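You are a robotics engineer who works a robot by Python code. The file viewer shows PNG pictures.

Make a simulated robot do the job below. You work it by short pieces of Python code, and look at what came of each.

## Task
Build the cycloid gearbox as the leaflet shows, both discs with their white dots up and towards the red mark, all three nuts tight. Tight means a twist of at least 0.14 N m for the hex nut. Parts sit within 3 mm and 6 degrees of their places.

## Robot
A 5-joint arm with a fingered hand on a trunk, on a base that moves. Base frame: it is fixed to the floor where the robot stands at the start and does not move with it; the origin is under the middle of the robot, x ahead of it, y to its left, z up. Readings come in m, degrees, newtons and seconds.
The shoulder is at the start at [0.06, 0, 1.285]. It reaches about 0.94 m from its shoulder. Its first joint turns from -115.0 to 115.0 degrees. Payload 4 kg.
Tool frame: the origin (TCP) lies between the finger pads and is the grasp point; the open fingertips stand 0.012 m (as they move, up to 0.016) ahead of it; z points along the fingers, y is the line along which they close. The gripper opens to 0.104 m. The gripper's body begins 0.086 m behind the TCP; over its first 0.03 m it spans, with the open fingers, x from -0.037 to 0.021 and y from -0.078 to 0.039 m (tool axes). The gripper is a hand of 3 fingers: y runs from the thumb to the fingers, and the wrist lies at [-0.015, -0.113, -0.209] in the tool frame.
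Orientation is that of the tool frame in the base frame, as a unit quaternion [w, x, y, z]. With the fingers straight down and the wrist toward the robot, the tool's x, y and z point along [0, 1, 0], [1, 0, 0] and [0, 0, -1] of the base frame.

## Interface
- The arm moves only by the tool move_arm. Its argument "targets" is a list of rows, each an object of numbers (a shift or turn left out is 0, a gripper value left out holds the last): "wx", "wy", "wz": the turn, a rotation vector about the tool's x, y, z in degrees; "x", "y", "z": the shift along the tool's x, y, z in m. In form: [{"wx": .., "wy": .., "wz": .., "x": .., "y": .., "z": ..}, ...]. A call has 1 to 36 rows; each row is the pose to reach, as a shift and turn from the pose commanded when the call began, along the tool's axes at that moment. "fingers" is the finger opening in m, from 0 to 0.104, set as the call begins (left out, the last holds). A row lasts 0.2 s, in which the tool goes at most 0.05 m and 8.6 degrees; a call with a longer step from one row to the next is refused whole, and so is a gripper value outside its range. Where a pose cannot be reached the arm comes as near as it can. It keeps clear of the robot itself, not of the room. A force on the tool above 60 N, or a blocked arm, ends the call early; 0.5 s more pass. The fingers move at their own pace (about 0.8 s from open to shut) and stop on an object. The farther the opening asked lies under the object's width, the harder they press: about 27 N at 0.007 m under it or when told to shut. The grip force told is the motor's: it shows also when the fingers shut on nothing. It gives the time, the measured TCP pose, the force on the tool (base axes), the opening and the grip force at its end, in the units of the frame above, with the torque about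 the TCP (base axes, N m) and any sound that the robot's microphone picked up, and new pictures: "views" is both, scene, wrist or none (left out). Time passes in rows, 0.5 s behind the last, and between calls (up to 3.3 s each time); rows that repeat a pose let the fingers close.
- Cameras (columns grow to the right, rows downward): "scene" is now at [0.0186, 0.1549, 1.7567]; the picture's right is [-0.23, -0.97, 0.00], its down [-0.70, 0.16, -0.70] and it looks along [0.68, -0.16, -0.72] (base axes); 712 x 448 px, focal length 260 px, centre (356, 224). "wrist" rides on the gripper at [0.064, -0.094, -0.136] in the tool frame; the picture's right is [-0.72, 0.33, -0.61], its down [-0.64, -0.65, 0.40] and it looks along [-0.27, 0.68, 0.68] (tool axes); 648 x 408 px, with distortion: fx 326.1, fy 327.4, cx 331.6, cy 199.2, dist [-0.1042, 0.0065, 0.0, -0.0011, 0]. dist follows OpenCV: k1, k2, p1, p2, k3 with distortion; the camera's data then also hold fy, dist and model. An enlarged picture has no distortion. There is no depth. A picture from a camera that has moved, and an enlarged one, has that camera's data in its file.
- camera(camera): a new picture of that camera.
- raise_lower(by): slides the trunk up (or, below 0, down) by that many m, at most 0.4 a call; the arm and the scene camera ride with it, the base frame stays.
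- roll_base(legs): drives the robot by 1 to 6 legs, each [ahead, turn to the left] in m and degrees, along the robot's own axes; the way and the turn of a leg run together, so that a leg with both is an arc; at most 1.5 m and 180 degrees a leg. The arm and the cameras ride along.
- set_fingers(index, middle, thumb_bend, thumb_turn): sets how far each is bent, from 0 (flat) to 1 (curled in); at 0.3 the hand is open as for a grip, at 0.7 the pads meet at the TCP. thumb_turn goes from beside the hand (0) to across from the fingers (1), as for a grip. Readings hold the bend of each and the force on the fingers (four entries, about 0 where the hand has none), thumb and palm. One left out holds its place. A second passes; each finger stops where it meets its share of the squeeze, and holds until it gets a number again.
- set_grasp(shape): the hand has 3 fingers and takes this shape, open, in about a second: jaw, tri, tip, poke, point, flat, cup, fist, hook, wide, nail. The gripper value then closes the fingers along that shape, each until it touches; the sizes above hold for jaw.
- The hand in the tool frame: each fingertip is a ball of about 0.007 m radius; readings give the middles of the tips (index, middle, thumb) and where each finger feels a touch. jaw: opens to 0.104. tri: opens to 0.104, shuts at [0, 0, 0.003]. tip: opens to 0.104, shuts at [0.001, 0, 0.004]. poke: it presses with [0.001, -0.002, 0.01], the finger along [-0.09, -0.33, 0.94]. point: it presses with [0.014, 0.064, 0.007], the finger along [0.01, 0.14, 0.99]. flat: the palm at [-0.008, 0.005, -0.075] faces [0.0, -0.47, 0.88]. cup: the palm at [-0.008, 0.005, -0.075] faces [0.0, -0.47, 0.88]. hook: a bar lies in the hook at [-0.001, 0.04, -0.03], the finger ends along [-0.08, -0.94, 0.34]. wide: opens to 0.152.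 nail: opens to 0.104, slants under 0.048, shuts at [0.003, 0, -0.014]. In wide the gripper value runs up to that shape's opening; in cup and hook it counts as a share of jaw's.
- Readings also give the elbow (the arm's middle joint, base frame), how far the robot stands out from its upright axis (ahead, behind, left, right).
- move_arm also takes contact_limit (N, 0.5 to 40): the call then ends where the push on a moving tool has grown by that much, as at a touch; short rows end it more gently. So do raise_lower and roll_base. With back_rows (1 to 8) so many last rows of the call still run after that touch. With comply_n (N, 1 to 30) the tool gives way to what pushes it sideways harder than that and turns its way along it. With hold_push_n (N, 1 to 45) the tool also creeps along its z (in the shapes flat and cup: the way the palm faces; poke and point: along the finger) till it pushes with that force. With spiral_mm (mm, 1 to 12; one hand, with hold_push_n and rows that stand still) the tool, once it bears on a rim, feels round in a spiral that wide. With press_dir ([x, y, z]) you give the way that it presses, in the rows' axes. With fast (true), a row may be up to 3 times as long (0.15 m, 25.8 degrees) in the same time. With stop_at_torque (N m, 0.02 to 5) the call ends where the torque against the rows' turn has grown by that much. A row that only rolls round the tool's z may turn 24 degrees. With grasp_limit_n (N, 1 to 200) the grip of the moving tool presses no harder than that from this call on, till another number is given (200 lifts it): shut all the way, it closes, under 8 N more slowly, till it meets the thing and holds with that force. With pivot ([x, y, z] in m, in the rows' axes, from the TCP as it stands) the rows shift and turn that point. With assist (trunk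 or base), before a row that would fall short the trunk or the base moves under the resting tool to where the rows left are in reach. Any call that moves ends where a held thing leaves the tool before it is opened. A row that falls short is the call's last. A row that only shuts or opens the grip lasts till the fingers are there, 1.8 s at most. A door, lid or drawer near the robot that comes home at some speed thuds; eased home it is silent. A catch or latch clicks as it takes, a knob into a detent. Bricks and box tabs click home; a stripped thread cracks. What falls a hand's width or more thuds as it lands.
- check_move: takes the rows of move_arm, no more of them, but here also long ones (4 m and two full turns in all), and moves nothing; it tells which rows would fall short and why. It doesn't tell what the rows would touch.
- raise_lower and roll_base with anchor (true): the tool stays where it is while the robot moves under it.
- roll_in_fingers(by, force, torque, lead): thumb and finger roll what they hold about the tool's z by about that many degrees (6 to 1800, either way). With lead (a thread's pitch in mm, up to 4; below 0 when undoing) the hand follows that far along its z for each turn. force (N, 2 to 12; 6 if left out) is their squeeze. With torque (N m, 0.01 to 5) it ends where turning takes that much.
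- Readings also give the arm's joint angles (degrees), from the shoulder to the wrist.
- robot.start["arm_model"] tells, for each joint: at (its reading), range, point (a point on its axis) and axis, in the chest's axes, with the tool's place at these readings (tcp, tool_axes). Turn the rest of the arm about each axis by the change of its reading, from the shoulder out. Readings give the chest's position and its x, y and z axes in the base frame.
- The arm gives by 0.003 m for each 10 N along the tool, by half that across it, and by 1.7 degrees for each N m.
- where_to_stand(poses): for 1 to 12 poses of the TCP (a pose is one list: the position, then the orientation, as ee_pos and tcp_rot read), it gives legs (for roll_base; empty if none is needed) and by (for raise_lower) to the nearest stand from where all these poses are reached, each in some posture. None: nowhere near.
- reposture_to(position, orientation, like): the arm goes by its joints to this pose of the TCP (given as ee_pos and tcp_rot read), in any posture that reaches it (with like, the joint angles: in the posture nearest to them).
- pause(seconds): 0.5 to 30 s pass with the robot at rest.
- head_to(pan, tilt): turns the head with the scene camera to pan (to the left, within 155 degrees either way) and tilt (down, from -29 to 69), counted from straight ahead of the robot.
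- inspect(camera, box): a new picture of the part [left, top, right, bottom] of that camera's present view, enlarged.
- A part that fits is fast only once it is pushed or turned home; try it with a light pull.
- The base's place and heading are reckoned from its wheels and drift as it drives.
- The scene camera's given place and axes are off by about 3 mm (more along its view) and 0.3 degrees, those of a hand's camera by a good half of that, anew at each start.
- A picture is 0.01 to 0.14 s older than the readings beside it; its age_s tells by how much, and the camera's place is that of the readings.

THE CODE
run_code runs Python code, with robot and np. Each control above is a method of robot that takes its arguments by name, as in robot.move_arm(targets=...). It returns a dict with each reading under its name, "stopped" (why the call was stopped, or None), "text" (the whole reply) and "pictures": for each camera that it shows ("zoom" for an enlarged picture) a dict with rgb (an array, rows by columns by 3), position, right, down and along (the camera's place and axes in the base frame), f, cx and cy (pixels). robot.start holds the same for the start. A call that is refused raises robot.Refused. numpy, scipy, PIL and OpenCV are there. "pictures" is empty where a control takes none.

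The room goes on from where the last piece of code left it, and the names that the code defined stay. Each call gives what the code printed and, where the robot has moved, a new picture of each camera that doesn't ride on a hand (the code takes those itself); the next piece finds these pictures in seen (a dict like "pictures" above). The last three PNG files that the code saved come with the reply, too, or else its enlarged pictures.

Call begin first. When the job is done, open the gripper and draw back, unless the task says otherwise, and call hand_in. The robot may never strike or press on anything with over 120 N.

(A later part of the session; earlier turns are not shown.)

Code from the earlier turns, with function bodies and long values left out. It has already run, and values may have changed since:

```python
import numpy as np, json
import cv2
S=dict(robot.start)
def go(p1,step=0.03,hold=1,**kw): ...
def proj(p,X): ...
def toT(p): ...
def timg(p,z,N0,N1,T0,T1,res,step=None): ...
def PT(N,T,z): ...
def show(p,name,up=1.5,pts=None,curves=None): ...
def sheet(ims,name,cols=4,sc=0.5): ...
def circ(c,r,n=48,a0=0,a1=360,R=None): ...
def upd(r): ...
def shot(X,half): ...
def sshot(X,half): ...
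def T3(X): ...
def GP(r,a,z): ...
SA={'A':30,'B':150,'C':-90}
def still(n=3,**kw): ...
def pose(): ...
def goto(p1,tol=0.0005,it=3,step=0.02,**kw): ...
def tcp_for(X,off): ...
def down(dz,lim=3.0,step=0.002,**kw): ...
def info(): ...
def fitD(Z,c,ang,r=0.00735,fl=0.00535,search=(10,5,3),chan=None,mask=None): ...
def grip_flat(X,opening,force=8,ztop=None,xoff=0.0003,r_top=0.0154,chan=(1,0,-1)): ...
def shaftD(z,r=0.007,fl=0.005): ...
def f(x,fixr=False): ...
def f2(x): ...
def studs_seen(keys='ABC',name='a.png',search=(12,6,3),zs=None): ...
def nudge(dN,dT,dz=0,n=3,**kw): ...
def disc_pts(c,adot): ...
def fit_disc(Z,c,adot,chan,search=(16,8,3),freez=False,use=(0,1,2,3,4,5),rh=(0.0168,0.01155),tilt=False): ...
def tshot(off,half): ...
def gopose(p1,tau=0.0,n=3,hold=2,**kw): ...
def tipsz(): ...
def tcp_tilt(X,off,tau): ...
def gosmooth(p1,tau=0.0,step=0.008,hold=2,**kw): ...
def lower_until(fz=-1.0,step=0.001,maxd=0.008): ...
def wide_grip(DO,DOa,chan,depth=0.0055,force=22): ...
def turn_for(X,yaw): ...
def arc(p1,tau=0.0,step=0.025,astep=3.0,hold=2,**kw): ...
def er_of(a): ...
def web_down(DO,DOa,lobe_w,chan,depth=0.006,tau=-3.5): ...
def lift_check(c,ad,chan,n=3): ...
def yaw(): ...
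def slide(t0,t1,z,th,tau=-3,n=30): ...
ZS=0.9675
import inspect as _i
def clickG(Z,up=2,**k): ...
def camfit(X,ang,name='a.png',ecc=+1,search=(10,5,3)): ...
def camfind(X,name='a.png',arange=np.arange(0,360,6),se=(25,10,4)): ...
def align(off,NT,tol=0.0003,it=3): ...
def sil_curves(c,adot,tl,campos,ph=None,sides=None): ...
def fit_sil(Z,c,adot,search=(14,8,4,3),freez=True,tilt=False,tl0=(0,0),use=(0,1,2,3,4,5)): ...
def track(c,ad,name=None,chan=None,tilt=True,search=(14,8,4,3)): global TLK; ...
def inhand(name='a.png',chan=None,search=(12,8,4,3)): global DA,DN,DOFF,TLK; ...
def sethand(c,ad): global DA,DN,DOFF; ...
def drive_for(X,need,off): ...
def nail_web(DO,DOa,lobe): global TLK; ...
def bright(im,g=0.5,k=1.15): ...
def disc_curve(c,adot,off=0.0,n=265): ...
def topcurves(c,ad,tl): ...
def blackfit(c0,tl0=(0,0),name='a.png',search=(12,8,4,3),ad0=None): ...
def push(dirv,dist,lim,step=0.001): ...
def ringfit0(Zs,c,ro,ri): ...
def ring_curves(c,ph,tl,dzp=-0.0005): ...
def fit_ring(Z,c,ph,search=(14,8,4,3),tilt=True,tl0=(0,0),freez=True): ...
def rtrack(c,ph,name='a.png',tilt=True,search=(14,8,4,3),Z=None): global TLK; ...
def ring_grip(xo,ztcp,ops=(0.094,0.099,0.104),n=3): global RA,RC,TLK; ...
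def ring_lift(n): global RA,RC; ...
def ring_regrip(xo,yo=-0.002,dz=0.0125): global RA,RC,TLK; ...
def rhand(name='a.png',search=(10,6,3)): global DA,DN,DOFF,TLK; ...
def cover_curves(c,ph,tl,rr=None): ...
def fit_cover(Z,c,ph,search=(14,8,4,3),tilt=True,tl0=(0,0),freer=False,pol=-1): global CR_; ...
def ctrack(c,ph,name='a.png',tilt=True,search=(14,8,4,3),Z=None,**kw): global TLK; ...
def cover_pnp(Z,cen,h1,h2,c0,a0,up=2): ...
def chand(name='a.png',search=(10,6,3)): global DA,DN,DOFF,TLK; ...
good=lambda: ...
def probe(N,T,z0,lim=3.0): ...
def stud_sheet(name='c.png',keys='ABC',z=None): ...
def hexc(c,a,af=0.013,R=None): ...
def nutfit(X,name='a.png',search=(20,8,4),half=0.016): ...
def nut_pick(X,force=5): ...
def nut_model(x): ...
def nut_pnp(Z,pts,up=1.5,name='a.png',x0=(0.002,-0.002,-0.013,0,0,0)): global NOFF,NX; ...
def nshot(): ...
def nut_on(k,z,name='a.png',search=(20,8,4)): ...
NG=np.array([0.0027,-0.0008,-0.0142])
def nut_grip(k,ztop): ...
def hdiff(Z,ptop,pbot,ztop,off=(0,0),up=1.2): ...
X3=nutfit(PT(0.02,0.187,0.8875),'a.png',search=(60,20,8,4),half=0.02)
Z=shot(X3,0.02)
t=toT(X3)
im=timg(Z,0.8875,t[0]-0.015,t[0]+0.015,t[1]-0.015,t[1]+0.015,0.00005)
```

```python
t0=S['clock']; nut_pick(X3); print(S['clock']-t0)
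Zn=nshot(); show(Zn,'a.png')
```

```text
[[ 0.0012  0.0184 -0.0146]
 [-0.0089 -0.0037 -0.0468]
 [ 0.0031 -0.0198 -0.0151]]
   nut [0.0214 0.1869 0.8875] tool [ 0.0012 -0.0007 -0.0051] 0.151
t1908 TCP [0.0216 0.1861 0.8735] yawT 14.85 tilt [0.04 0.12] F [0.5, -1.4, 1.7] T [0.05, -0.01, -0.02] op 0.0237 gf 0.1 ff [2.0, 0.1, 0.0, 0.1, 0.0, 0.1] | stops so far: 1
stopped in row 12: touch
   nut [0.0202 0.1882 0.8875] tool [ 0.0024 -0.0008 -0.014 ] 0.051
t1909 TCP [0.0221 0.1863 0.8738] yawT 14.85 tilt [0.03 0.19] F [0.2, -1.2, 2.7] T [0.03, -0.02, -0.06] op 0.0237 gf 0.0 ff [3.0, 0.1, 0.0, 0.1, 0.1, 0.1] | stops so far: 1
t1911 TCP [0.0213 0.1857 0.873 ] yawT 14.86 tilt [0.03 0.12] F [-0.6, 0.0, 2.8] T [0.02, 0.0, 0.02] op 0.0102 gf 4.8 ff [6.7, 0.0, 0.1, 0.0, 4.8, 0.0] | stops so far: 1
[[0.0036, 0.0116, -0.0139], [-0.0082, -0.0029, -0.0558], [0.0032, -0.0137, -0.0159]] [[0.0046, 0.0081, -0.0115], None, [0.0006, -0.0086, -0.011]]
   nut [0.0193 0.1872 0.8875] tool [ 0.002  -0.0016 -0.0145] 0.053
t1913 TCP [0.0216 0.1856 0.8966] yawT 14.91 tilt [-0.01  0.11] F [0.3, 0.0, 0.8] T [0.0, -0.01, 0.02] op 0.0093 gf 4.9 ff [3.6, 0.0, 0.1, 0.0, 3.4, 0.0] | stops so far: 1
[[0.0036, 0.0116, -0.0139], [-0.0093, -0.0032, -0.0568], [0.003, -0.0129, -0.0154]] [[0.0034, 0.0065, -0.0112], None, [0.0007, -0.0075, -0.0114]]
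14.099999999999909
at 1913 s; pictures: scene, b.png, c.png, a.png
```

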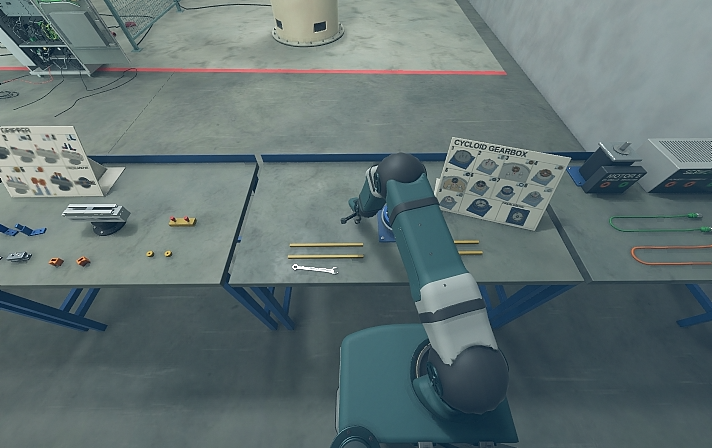

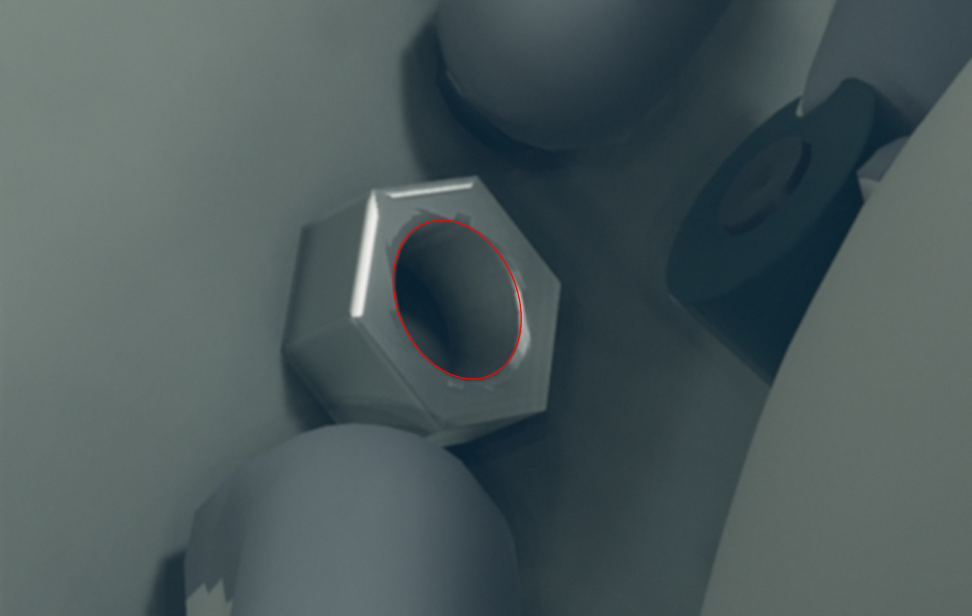

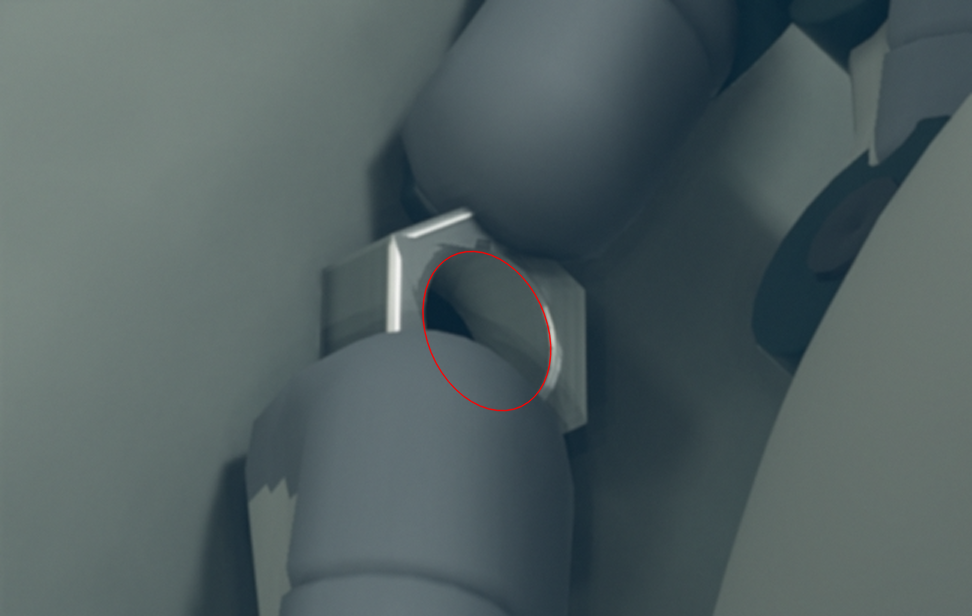

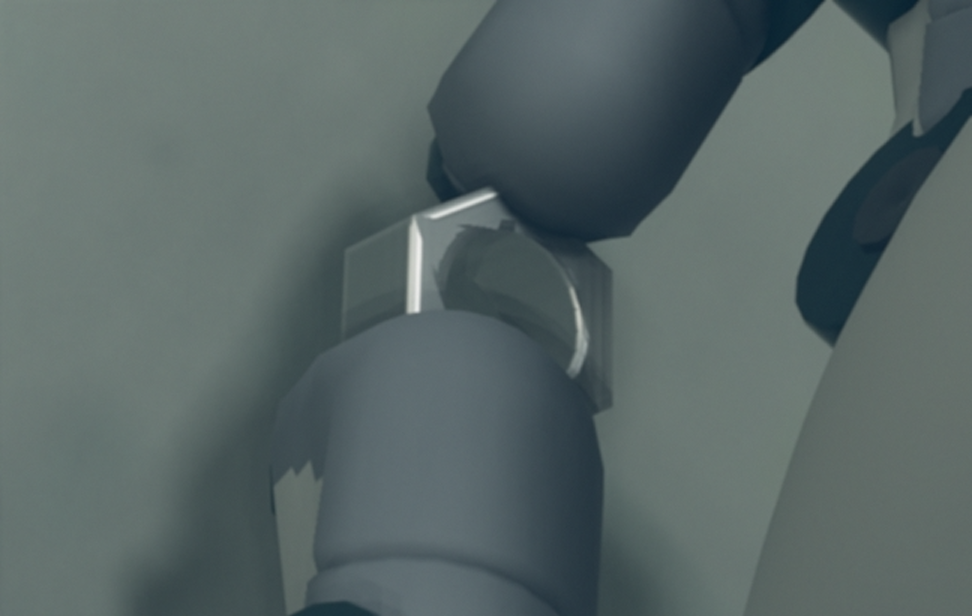

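```python
print(NX)
p,R=Zn['pose']; V,Rm=nut_model(np.array([0.002,-0.002,-0.013,0,0,0])); print((proj(Zn,V@R.T+p)*1.5).round(0))
```

```text
[ 3.01168040e-03 -2.46702472e-03 -1.36430943e-02 -2.95118056e+00
 -4.18744804e+00  1.19830254e+00]
[[395. 239.]
 [486. 191.]
 [583. 273.]
 [596. 406.]
 [508. 463.]
 [404. 378.]
 [323. 275.]
 [414. 227.]
 [510. 307.]
 [521. 437.]
 [433. 493.]
 [331. 411.]]
at 1913 s; pictures: none, as the robot has not moved
```

```python
nut_pnp(Zn,{0:(413,214),1:(494,186),2:(612,271),3:(613,406),6:(344,249)},name='b.png')
```

```text
nut top [ 0.0022 -0.0015 -0.0141] rot [ 1.1 -3.   6.7] bottom [ 0.0018 -0.0016 -0.0076] res 9.8
at 1913 s; pictures: b.png
```

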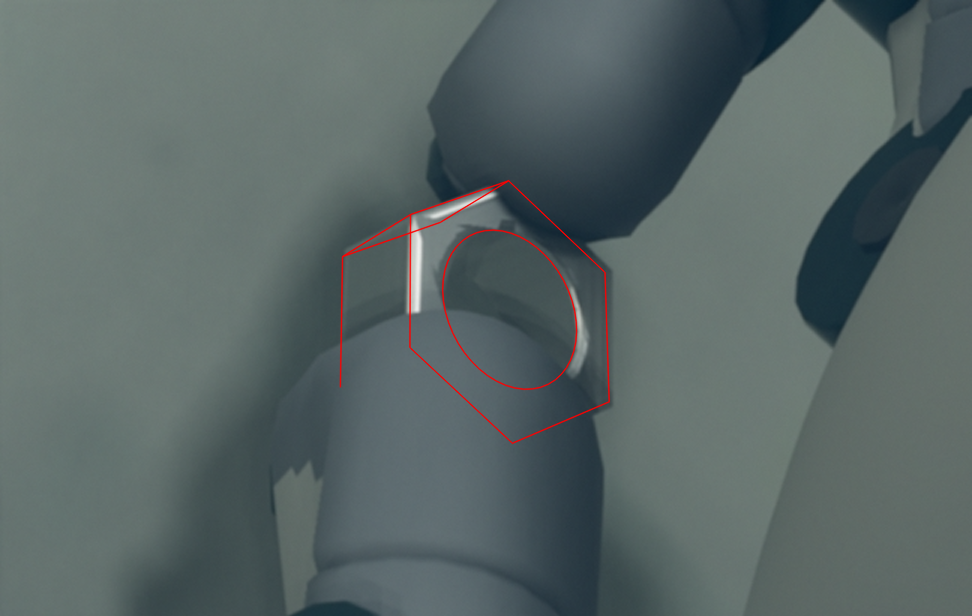

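```python
NOFF=np.array([0.002,-0.0016,-0.0075]); t0=S['clock']
p,R=pose(); go(np.r_[p[:2],0.975],step=0.025,hold=0)
g=tcp_for(GP(0.034,SA['A'],0.9765),NOFF); arc(g,step=0.03); info(); print(S['fingertips'],S.get('touch'))
align(NOFF,toT(GP(0.034,SA['A'],0)),tol=0.0004,it=2); info()
Zn=nshot(); p,R=pose()
show(Zn,'a.png',curves=[circ(GP(0.034,SA['A'],ZS),0.003),circ(p+R@[0.0022,-0.0015,-0.0141],0.0043)])
print(S['clock']-t0)
```

```text
t1916 TCP [0.0303 0.015  0.9673] yawT -0.86 tilt [-0.13 -0.2 ] F [0.0, -0.2, 0.1] T [0.01, 0.04, -0.01] op 0.0093 gf 5.5 ff [3.5, 0.0, 0.0, 0.1, 3.4, 0.0] | stops so far: 1
[[0.0036, 0.0116, -0.0139], [-0.0093, -0.0032, -0.0568], [0.003, -0.0129, -0.0154]] [[0.0035, 0.0065, -0.0119], None, [0.0009, -0.008, -0.0119]]
aligned [0.0294 0.0167 0.9755]
t1918 TCP [0.0309 0.0146 0.968 ] yawT -0.86 tilt [-0.13 -0.2 ] F [-0.3, 0.0, 0.1] T [-0.03, 0.0, 0.01] op 0.0093 gf 5.3 ff [3.5, 0.0, 0.0, 0.0, 3.3, 0.0] | stops so far: 1
5.5
at 1918 s; pictures: scene, a.png
```

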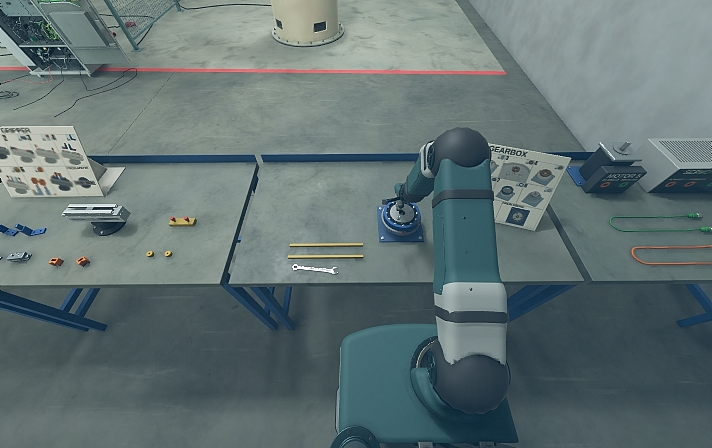

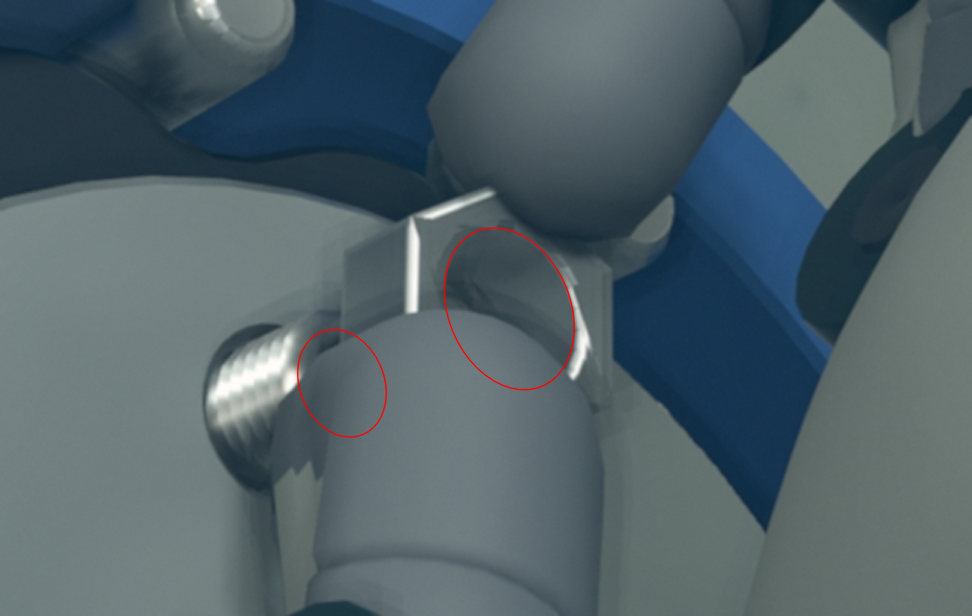

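```python
r=down(0.012,lim=1.5,step=0.001); info(); print(S['fingertips'],S.get('touch'))
Zn=nshot(); p,R=pose(); print('nut bottom',T3(p+R@NOFF))
show(Zn,'a.png',curves=[circ(GP(0.034,SA['A'],ZS),0.003),circ(p+R@[0.0022,-0.0015,-0.0141],0.0043)])
```

```text
t1921 TCP [0.0316 0.0148 0.9597] yawT -0.92 tilt [-0.08 -0.28] F [2.3, -0.1, 0.8] T [0.0, 0.02, 0.0] op 0.0091 gf 4.7 ff [5.5, 0.0, 0.0, 0.1, 2.9, 0.1] | stops so far: 1
stopped in row 10: touch
[[0.0026, 0.0094, -0.0138], [-0.0093, -0.0032, -0.0568], [0.0025, -0.0137, -0.0149]] [[0.0012, 0.005, -0.0094], None, [-0.0003, -0.008, -0.0091]]
nut bottom [0.0301 0.0169 0.9672]
at 1921 s; pictures: scene, a.png
```

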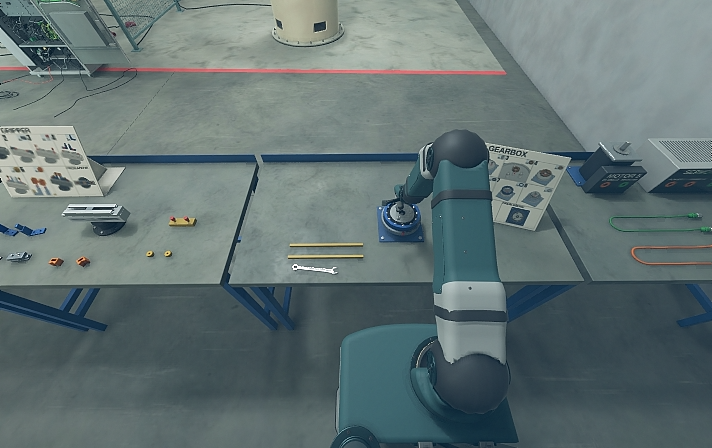

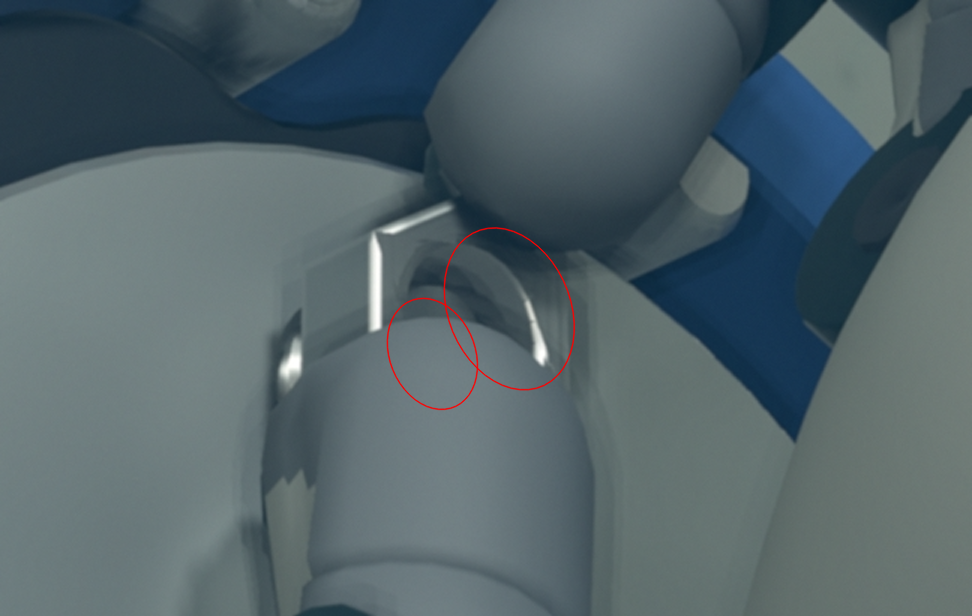

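```python
still(4,fingers=0.024); info()
c=nut_on('A',0.9715,'a.png')
p,R=pose(); print('NG',T3(p+R@NG))
```

```text
t1922 TCP [0.0309 0.0145 0.9594] yawT -0.86 tilt [-0.13 -0.27] F [0.3, 0.1, 0.5] T [0.02, 0.01, -0.02] op 0.0245 gf 0.1 ff [0.0, 0.0, 0.0, 0.0, 0.1, 0.1] | stops so far: 1
   nut A [0.0296 0.0172 0.9714] off axis mm 0.25 0.099
NG [0.0302 0.0172 0.9736]
at 1922 s; pictures: scene, a.png
```

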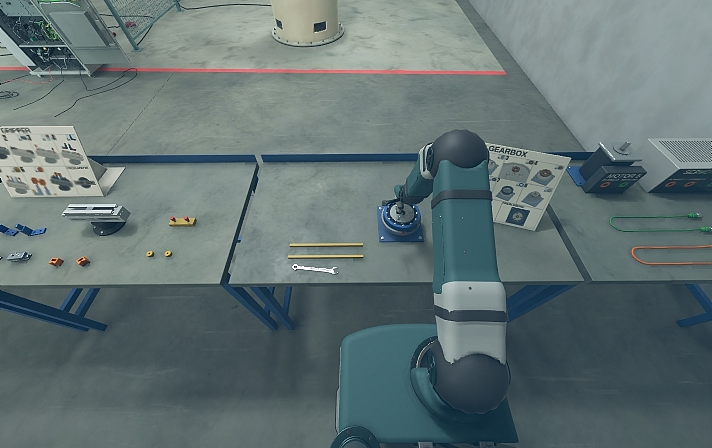

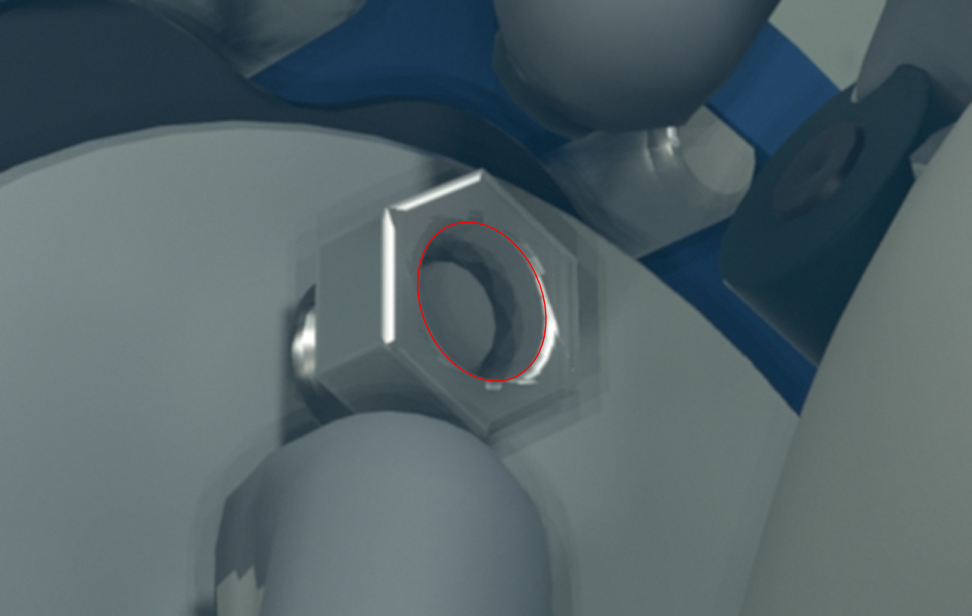

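```python
X=GP(0.034,SA['A'],0.9714); align(NG,toT(X)); p,R=pose(); down((p+R@NG)[2]-0.9714,lim=2,step=0.001); align(NG,toT(X)); info()
def roll(by,force=6,torque=0.2,lead=1.25):
    kw=dict(by=by,force=force)
    if torque is not None: kw['torque']=torque
    if lead is not None: kw['lead']=lead
    t0=S['clock']; r=upd(robot.roll_in_fingers(**kw)); info(); print('  dt',round(S['clock']-t0,1),{k:r[k] for k in r if k not in S0keys}); return r
S0keys={'pictures','text','clock','ee_pos','tcp_rot','wrist_force','mean force','torque','opening','grasp_force','shape','bend','finger forces','fingertips','joint angles','elbow','trunk travel left (down, up)','robot x, y, heading','stands out','chest position','chest axes','head pan, tilt','stops so far'}
r=roll(360); c=nut_on('A',0.9692,'a.png')
```

```text
aligned [0.0295 0.0164 0.9748]
aligned [0.0297 0.0166 0.9711]
t1929 TCP [0.0304 0.0138 0.9569] yawT -0.93 tilt [-0.13 -0.2 ] F [1.3, 0.3, -0.3] T [0.02, 0.02, -0.01] op 0.0245 gf 0.1 ff [0.1, 0.0, 0.0, 0.1, 0.0, 0.0] | stops so far: 1
t1952 TCP [0.0297 0.014  0.9558] yawT -0.93 tilt [-0.13 -0.27] F [-1.0, 0.1, 0.1] T [0.01, -0.01, -0.01] op 0.015 gf 0.1 ff [0.0, 0.0, 0.0, 0.1, 0.0, 0.1] | stops so far: 1
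fingers rolled: 359.0
strokes: 10
  dt 23.1 {'stopped': None, 'fingers rolled': 359.0, 'strokes': 10}
   nut A [0.0293 0.0167 0.9699] off axis mm 0.31 0.098
at 1952 s; pictures: scene, a.png
```

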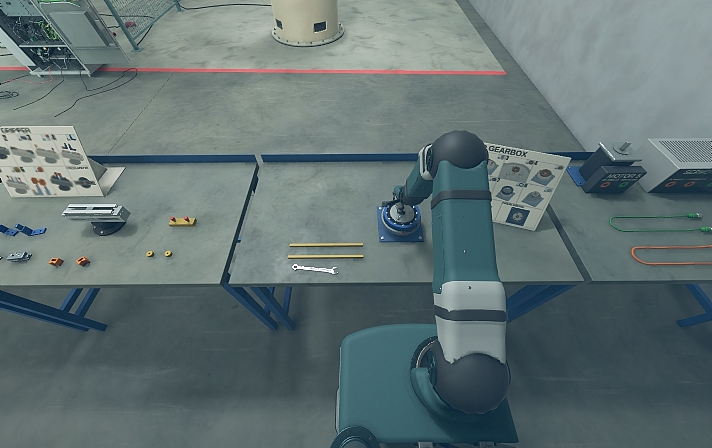

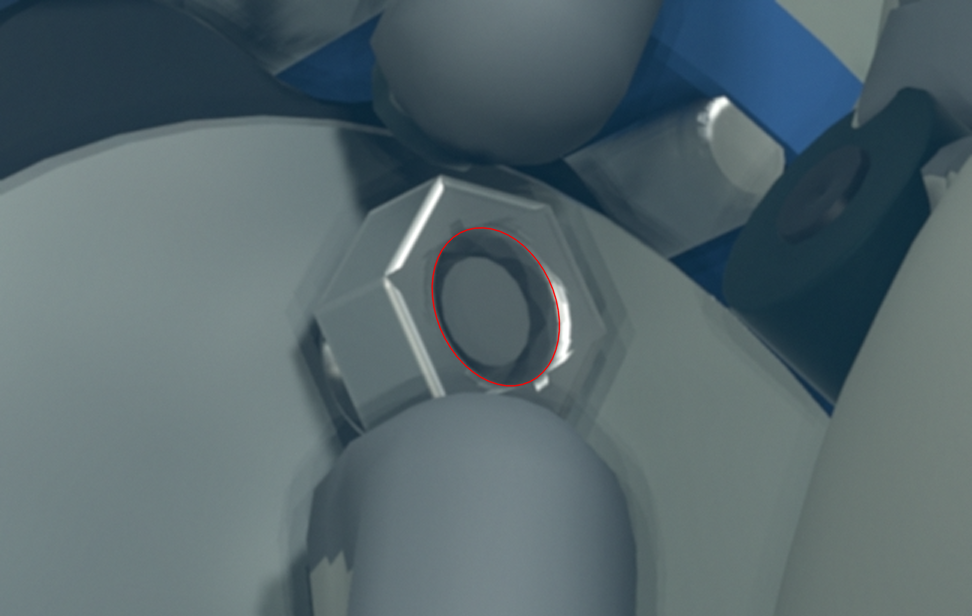

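```python
r=roll(360); c=nut_on('A',c[2]-0.002,'a.png')
if not r['stopped']:
    r=roll(360); c=nut_on('A',c[2]-0.0018,'b.png')
```

```text
t1976 TCP [0.0302 0.0147 0.956 ] yawT -0.86 tilt [-0.13 -0.2 ] F [-0.2, 0.2, 0.5] T [0.0, 0.01, -0.01] op 0.016 gf 0.1 ff [0.0, 0.0, 0.0, 0.1, 0.0, 0.1] | stops so far: 1
fingers rolled: 358.0
strokes: 11
  dt 24.4 {'stopped': None, 'fingers rolled': 358.0, 'strokes': 11}
   nut A [0.0296 0.0173 0.969 ] off axis mm 0.33 0.086
t2034 TCP [0.0336 0.0156 0.9574] yawT 1.35 tilt [-1.54 -0.31] F [0.2, -0.6, -0.1] T [0.0, 0.01, 0.01] op 0.0315 gf 0.2 ff [0.0, 0.0, 0.1, 0.1, 0.0, 0.0] | stops so far: 1
fingers rolled: 355.0
strokes: 13
stopped: it turns too hard, or the strokes slip, at about 0.03 N m
  dt 57.5 {'stopped': 'it turns too hard, or the strokes slip, at about 0.03 N m', 'fingers rolled': 355.0, 'strokes': 13}
   nut A [0.0297 0.0173 0.9671] off axis mm 0.39 0.086
at 2034 s; pictures: scene, a.png, b.png
```

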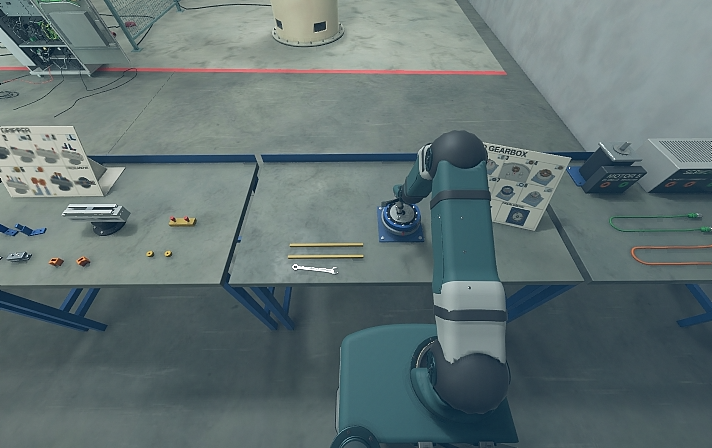

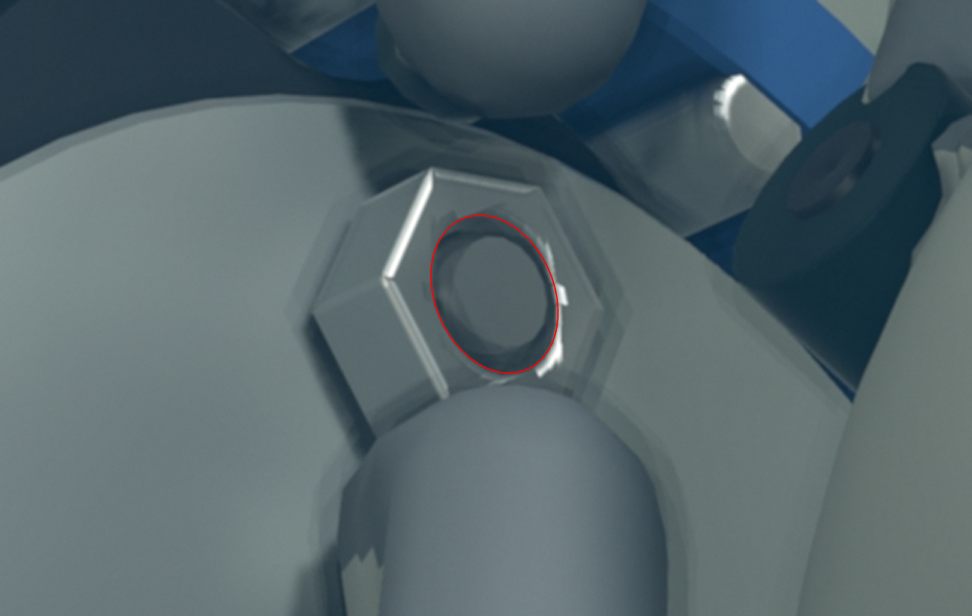

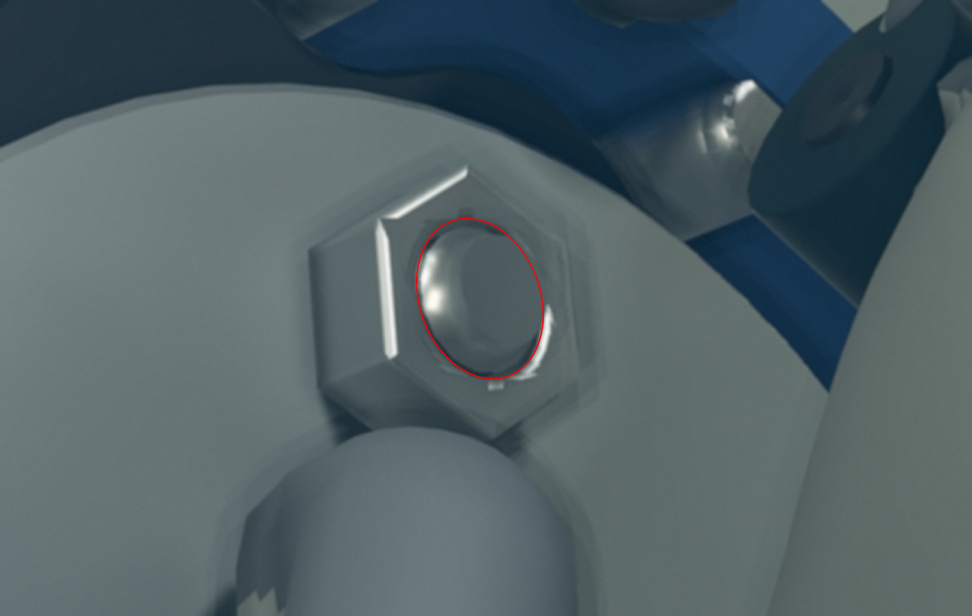

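```python
def nut_grip2(k,ztcp,off=NG):
    still(3,fingers=0.024); X=GP(0.034,SA[k],ztcp-off[2]); arc(tcp_for(X+[0,0,0.004],off)); align(off,toT(X))
    for i in range(2):
        p,R=pose()
        if abs(p[2]-ztcp)>0.0004: r=down(p[2]-ztcp,lim=2,step=0.001); still(2)
    align(off,toT(X)); info()
def hexang(k,z,name=None,Z=None):
    X=GP(0.034,SA[k],z); Z=Z or shot(X,0.014); t=toT(X); im=timg(Z,z,t[0]-0.012,t[0]+0.012,t[1]-0.012,t[1]+0.012,0.00005)
    im=cv2.normalize(im,None,0,255,cv2.NORM_MINMAX)
    if name: sheet([im],name,cols=1,sc=1)
    return im
nut_grip2('A',0.9535); im0=hexang('A',0.9665); c=nut_on('A',0.9668,'a.png')
r=roll(120,force=8,torque=None,lead=None); c=nut_on('A',0.9665,'b.png'); im1=hexang('A',0.9665); sheet([im0,im1],'c.png',cols=2,sc=1)
```

```text
aligned [0.0296 0.0169 0.9718]
aligned [0.0285 0.0169 0.9677]
t2044 TCP [0.0293 0.0142 0.9535] yawT -1.17 tilt [0.07 0.16] F [-0.4, 0.3, 0.4] T [0.01, -0.01, 0.0] op 0.0236 gf 0.0 ff [0.1, 0.0, 0.1, 0.1, 0.1, 0.0] | stops so far: 1
   nut A [0.0298 0.0176 0.967 ] off axis mm 0.67 0.07
t2051 TCP [0.0287 0.014  0.953 ] yawT -1.19 tilt [0.07 0.09] F [-0.4, -0.8, 0.2] T [0.0, 0.01, -0.02] op 0.0186 gf 0.1 ff [0.0, 0.0, 0.1, 0.1, 0.0, 0.0] | stops so far: 1
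fingers rolled: 86.0
strokes: 2
stopped: it turns too hard, or the strokes slip, at about 0.10 N m
  dt 7.7 {'stopped': 'it turns too hard, or the strokes slip, at about 0.10 N m', 'fingers rolled': 86.0, 'strokes': 2}
   nut A [0.0301 0.018  0.9662] off axis mm 1.22 0.159
at 2051 s; pictures: scene, a.png, b.png, c.png
```

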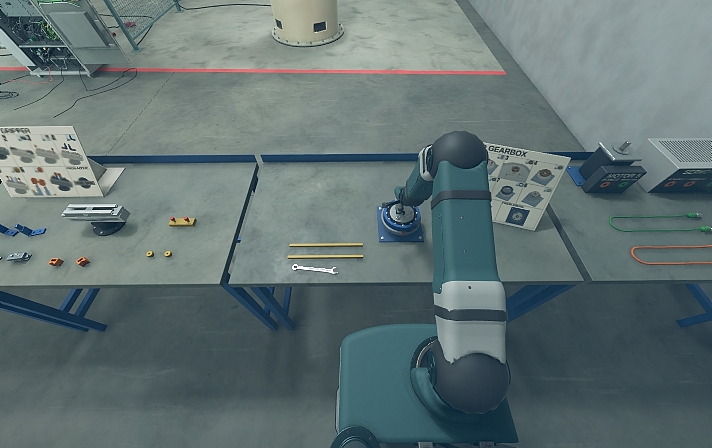

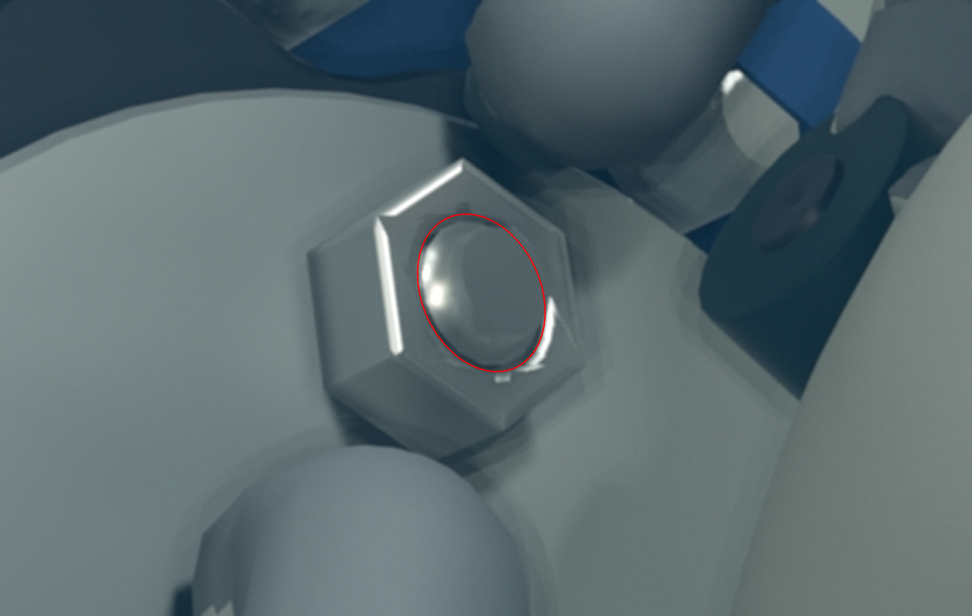

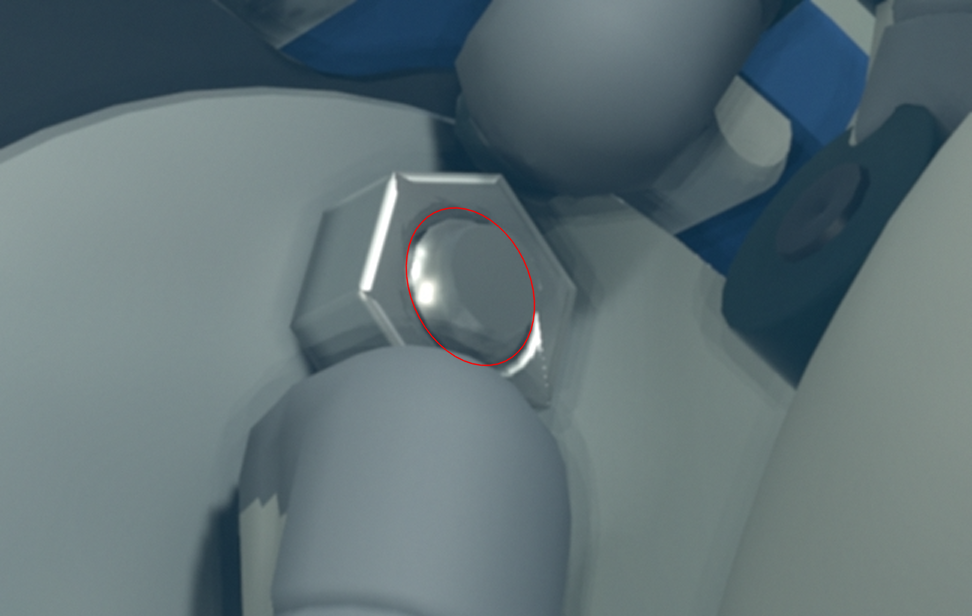

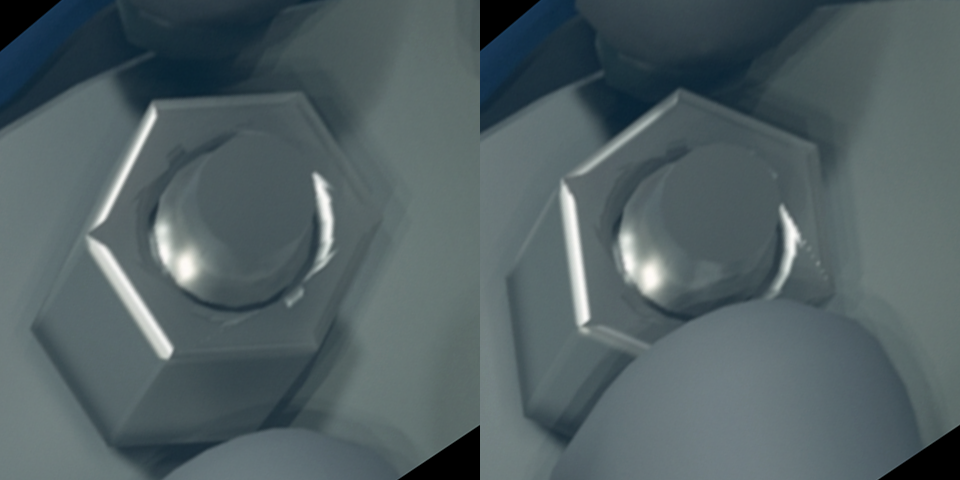

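```python
still(4,fingers=0.028); p,R=pose(); go(np.r_[p[:2],0.995],step=0.015)
stud_sheet('c.png')
arc(PT(-0.178,-0.183,0.99)); still(3,fingers=0.022); goto(PT(-0.18,-0.183,0.925)); info()
X2=nutfit(PT(-0.178,-0.183,0.8875),'a.png',search=(60,20,8,4),half=0.03)
Z=shot(X2,0.05); t=toT(X2); im=timg(Z,0.8875,t[0]-0.03,t[0]+0.05,t[1]-0.04,t[1]+0.04,0.0001); sheet([im],'b.png',cols=1,sc=1)
```

```text
t2060 TCP [-0.18   -0.183   0.9252] yawT -27.75 tilt [-0.02  0.02] F [0.0, 0.2, -0.4] T [0.01, 0.03, -0.01] op 0.0211 gf 0.2 ff [0.0, 0.0, 0.1, 0.1, 0.0, 0.0] | stops so far: 1
   nut [-0.1777 -0.1834  0.8875] tool [0.0007 0.0022 0.0377] 0.427
at 2060 s; pictures: scene, c.png, a.png, b.png
```

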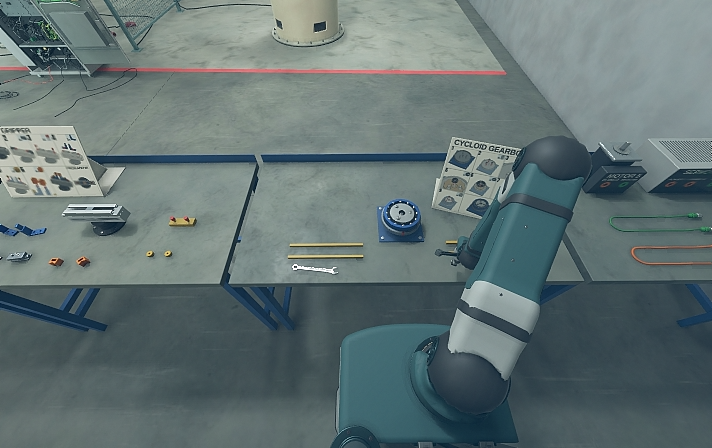

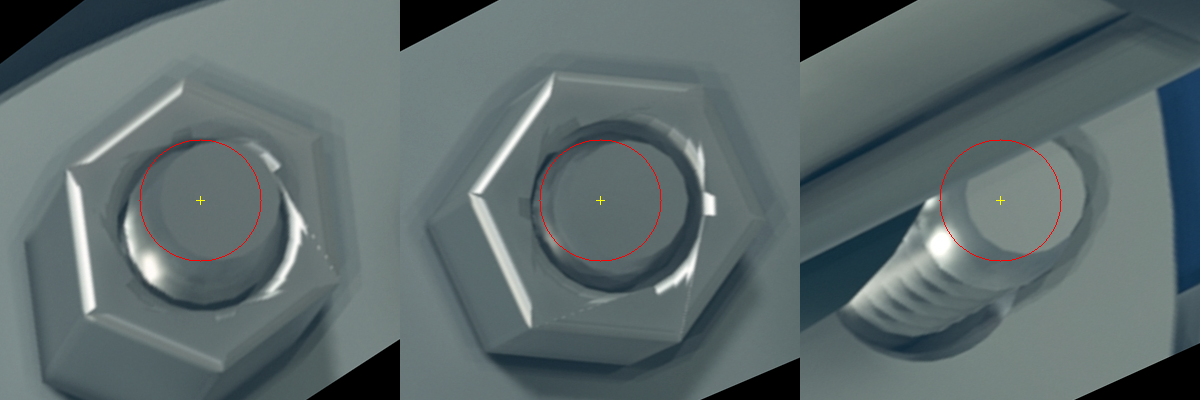

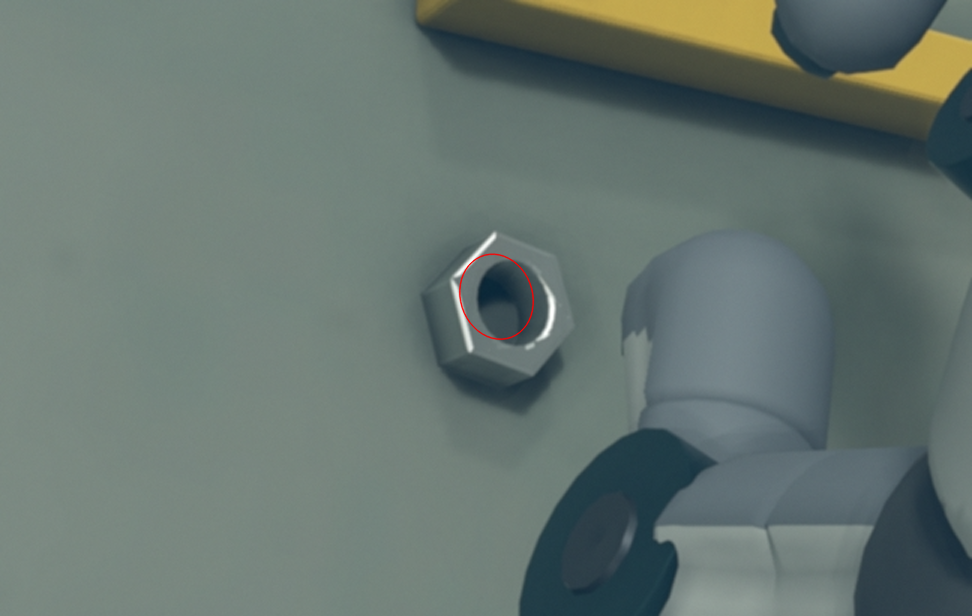

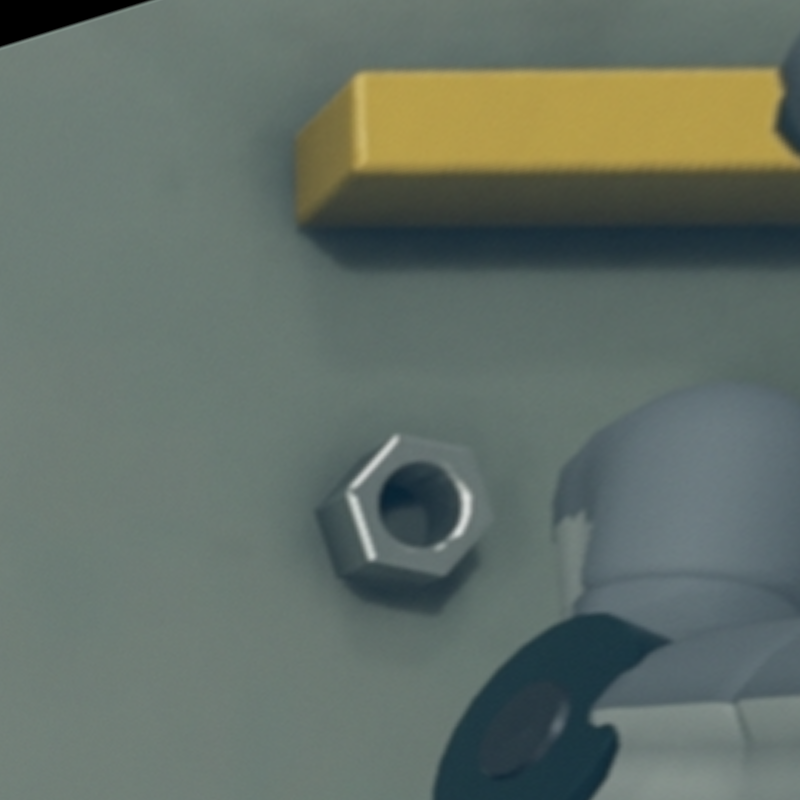

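```python
X2=nutfit(PT(-0.1782,-0.1856,0.8875),None,search=(10,6,3),half=0.016)
src=_i.getsource(nut_pick).replace('def nut_pick(X,force=5):','def nut_pick2(X,force=5,op=0.024):').replace('fingers=0.024','fingers=op'); exec(src)
nut_pick2(X2,op=0.021)
Zn=nshot(); show(Zn,'a.png')
```

```text
nut [-0.178  -0.1853  0.8875] tool [-0.0011  0.0028  0.0377] 0.03
[[ 0.0028  0.0183 -0.0136]
 [-0.0088 -0.0039 -0.0472]
 [ 0.0015 -0.0182 -0.0146]]
   nut [-0.1776 -0.1855  0.8875] tool [ 0.0021 -0.     -0.0041] 0.086
t2068 TCP [-0.1805 -0.1878  0.882 ] yawT -28.33 tilt [0.01 0.04] F [-1.0, 0.1, 0.2] T [-0.01, 0.01, -0.02] op 0.0209 gf 0.0 ff [1.2, 0.0, 0.0, 0.0, 0.0, 0.0] | stops so far: 1
stopped in row 3: touch
   nut [-0.1783 -0.1852  0.8875] tool [ 0.0033  0.0007 -0.0055] 0.071
t2069 TCP [-0.18   -0.188   0.8816] yawT -28.37 tilt [0.02 0.31] F [-1.0, 0.3, 2.4] T [-0.02, -0.1, 0.01] op 0.021 gf 0.1 ff [3.6, 0.0, 0.1, 0.0, 0.0, 0.0] | stops so far: 1
t2071 TCP [-0.1796 -0.1876  0.8785] yawT -28.31 tilt [0. 0.] F [0.2, 0.1, 3.4] T [0.01, 0.01, -0.02] op 0.0 gf 4.6 ff [0.0, 0.1, 0.1, 0.0, 0.0, 0.0] | stops so far: 1
[[0.005, 0.0036, -0.0137], [-0.0089, -0.0023, -0.0572], [0.0034, -0.0082, -0.0149]] [[0.0021, 0.0357, -0.0128], None, None]
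   nut [-0.1783 -0.1842  0.8875] tool [ 0.0036 -0.0005 -0.009 ] 0.15
t2073 TCP [-0.1802 -0.187   0.9019] yawT -28.26 tilt [-0.04 -0.  ] F [-0.7, 0.8, -0.8] T [0.01, -0.03, 0.0] op 0.0 gf 5.5 ff [0.0, 0.1, 0.0, 0.1, 0.0, 0.0] | stops so far: 1
[[0.005, 0.0036, -0.0137], [-0.0089, -0.0023, -0.0572], [0.0034, -0.0082, -0.0149]] [[0.0021, 0.0357, -0.0128], None, None]
at 2073 s; pictures: scene, b.png, c.png, a.png
```

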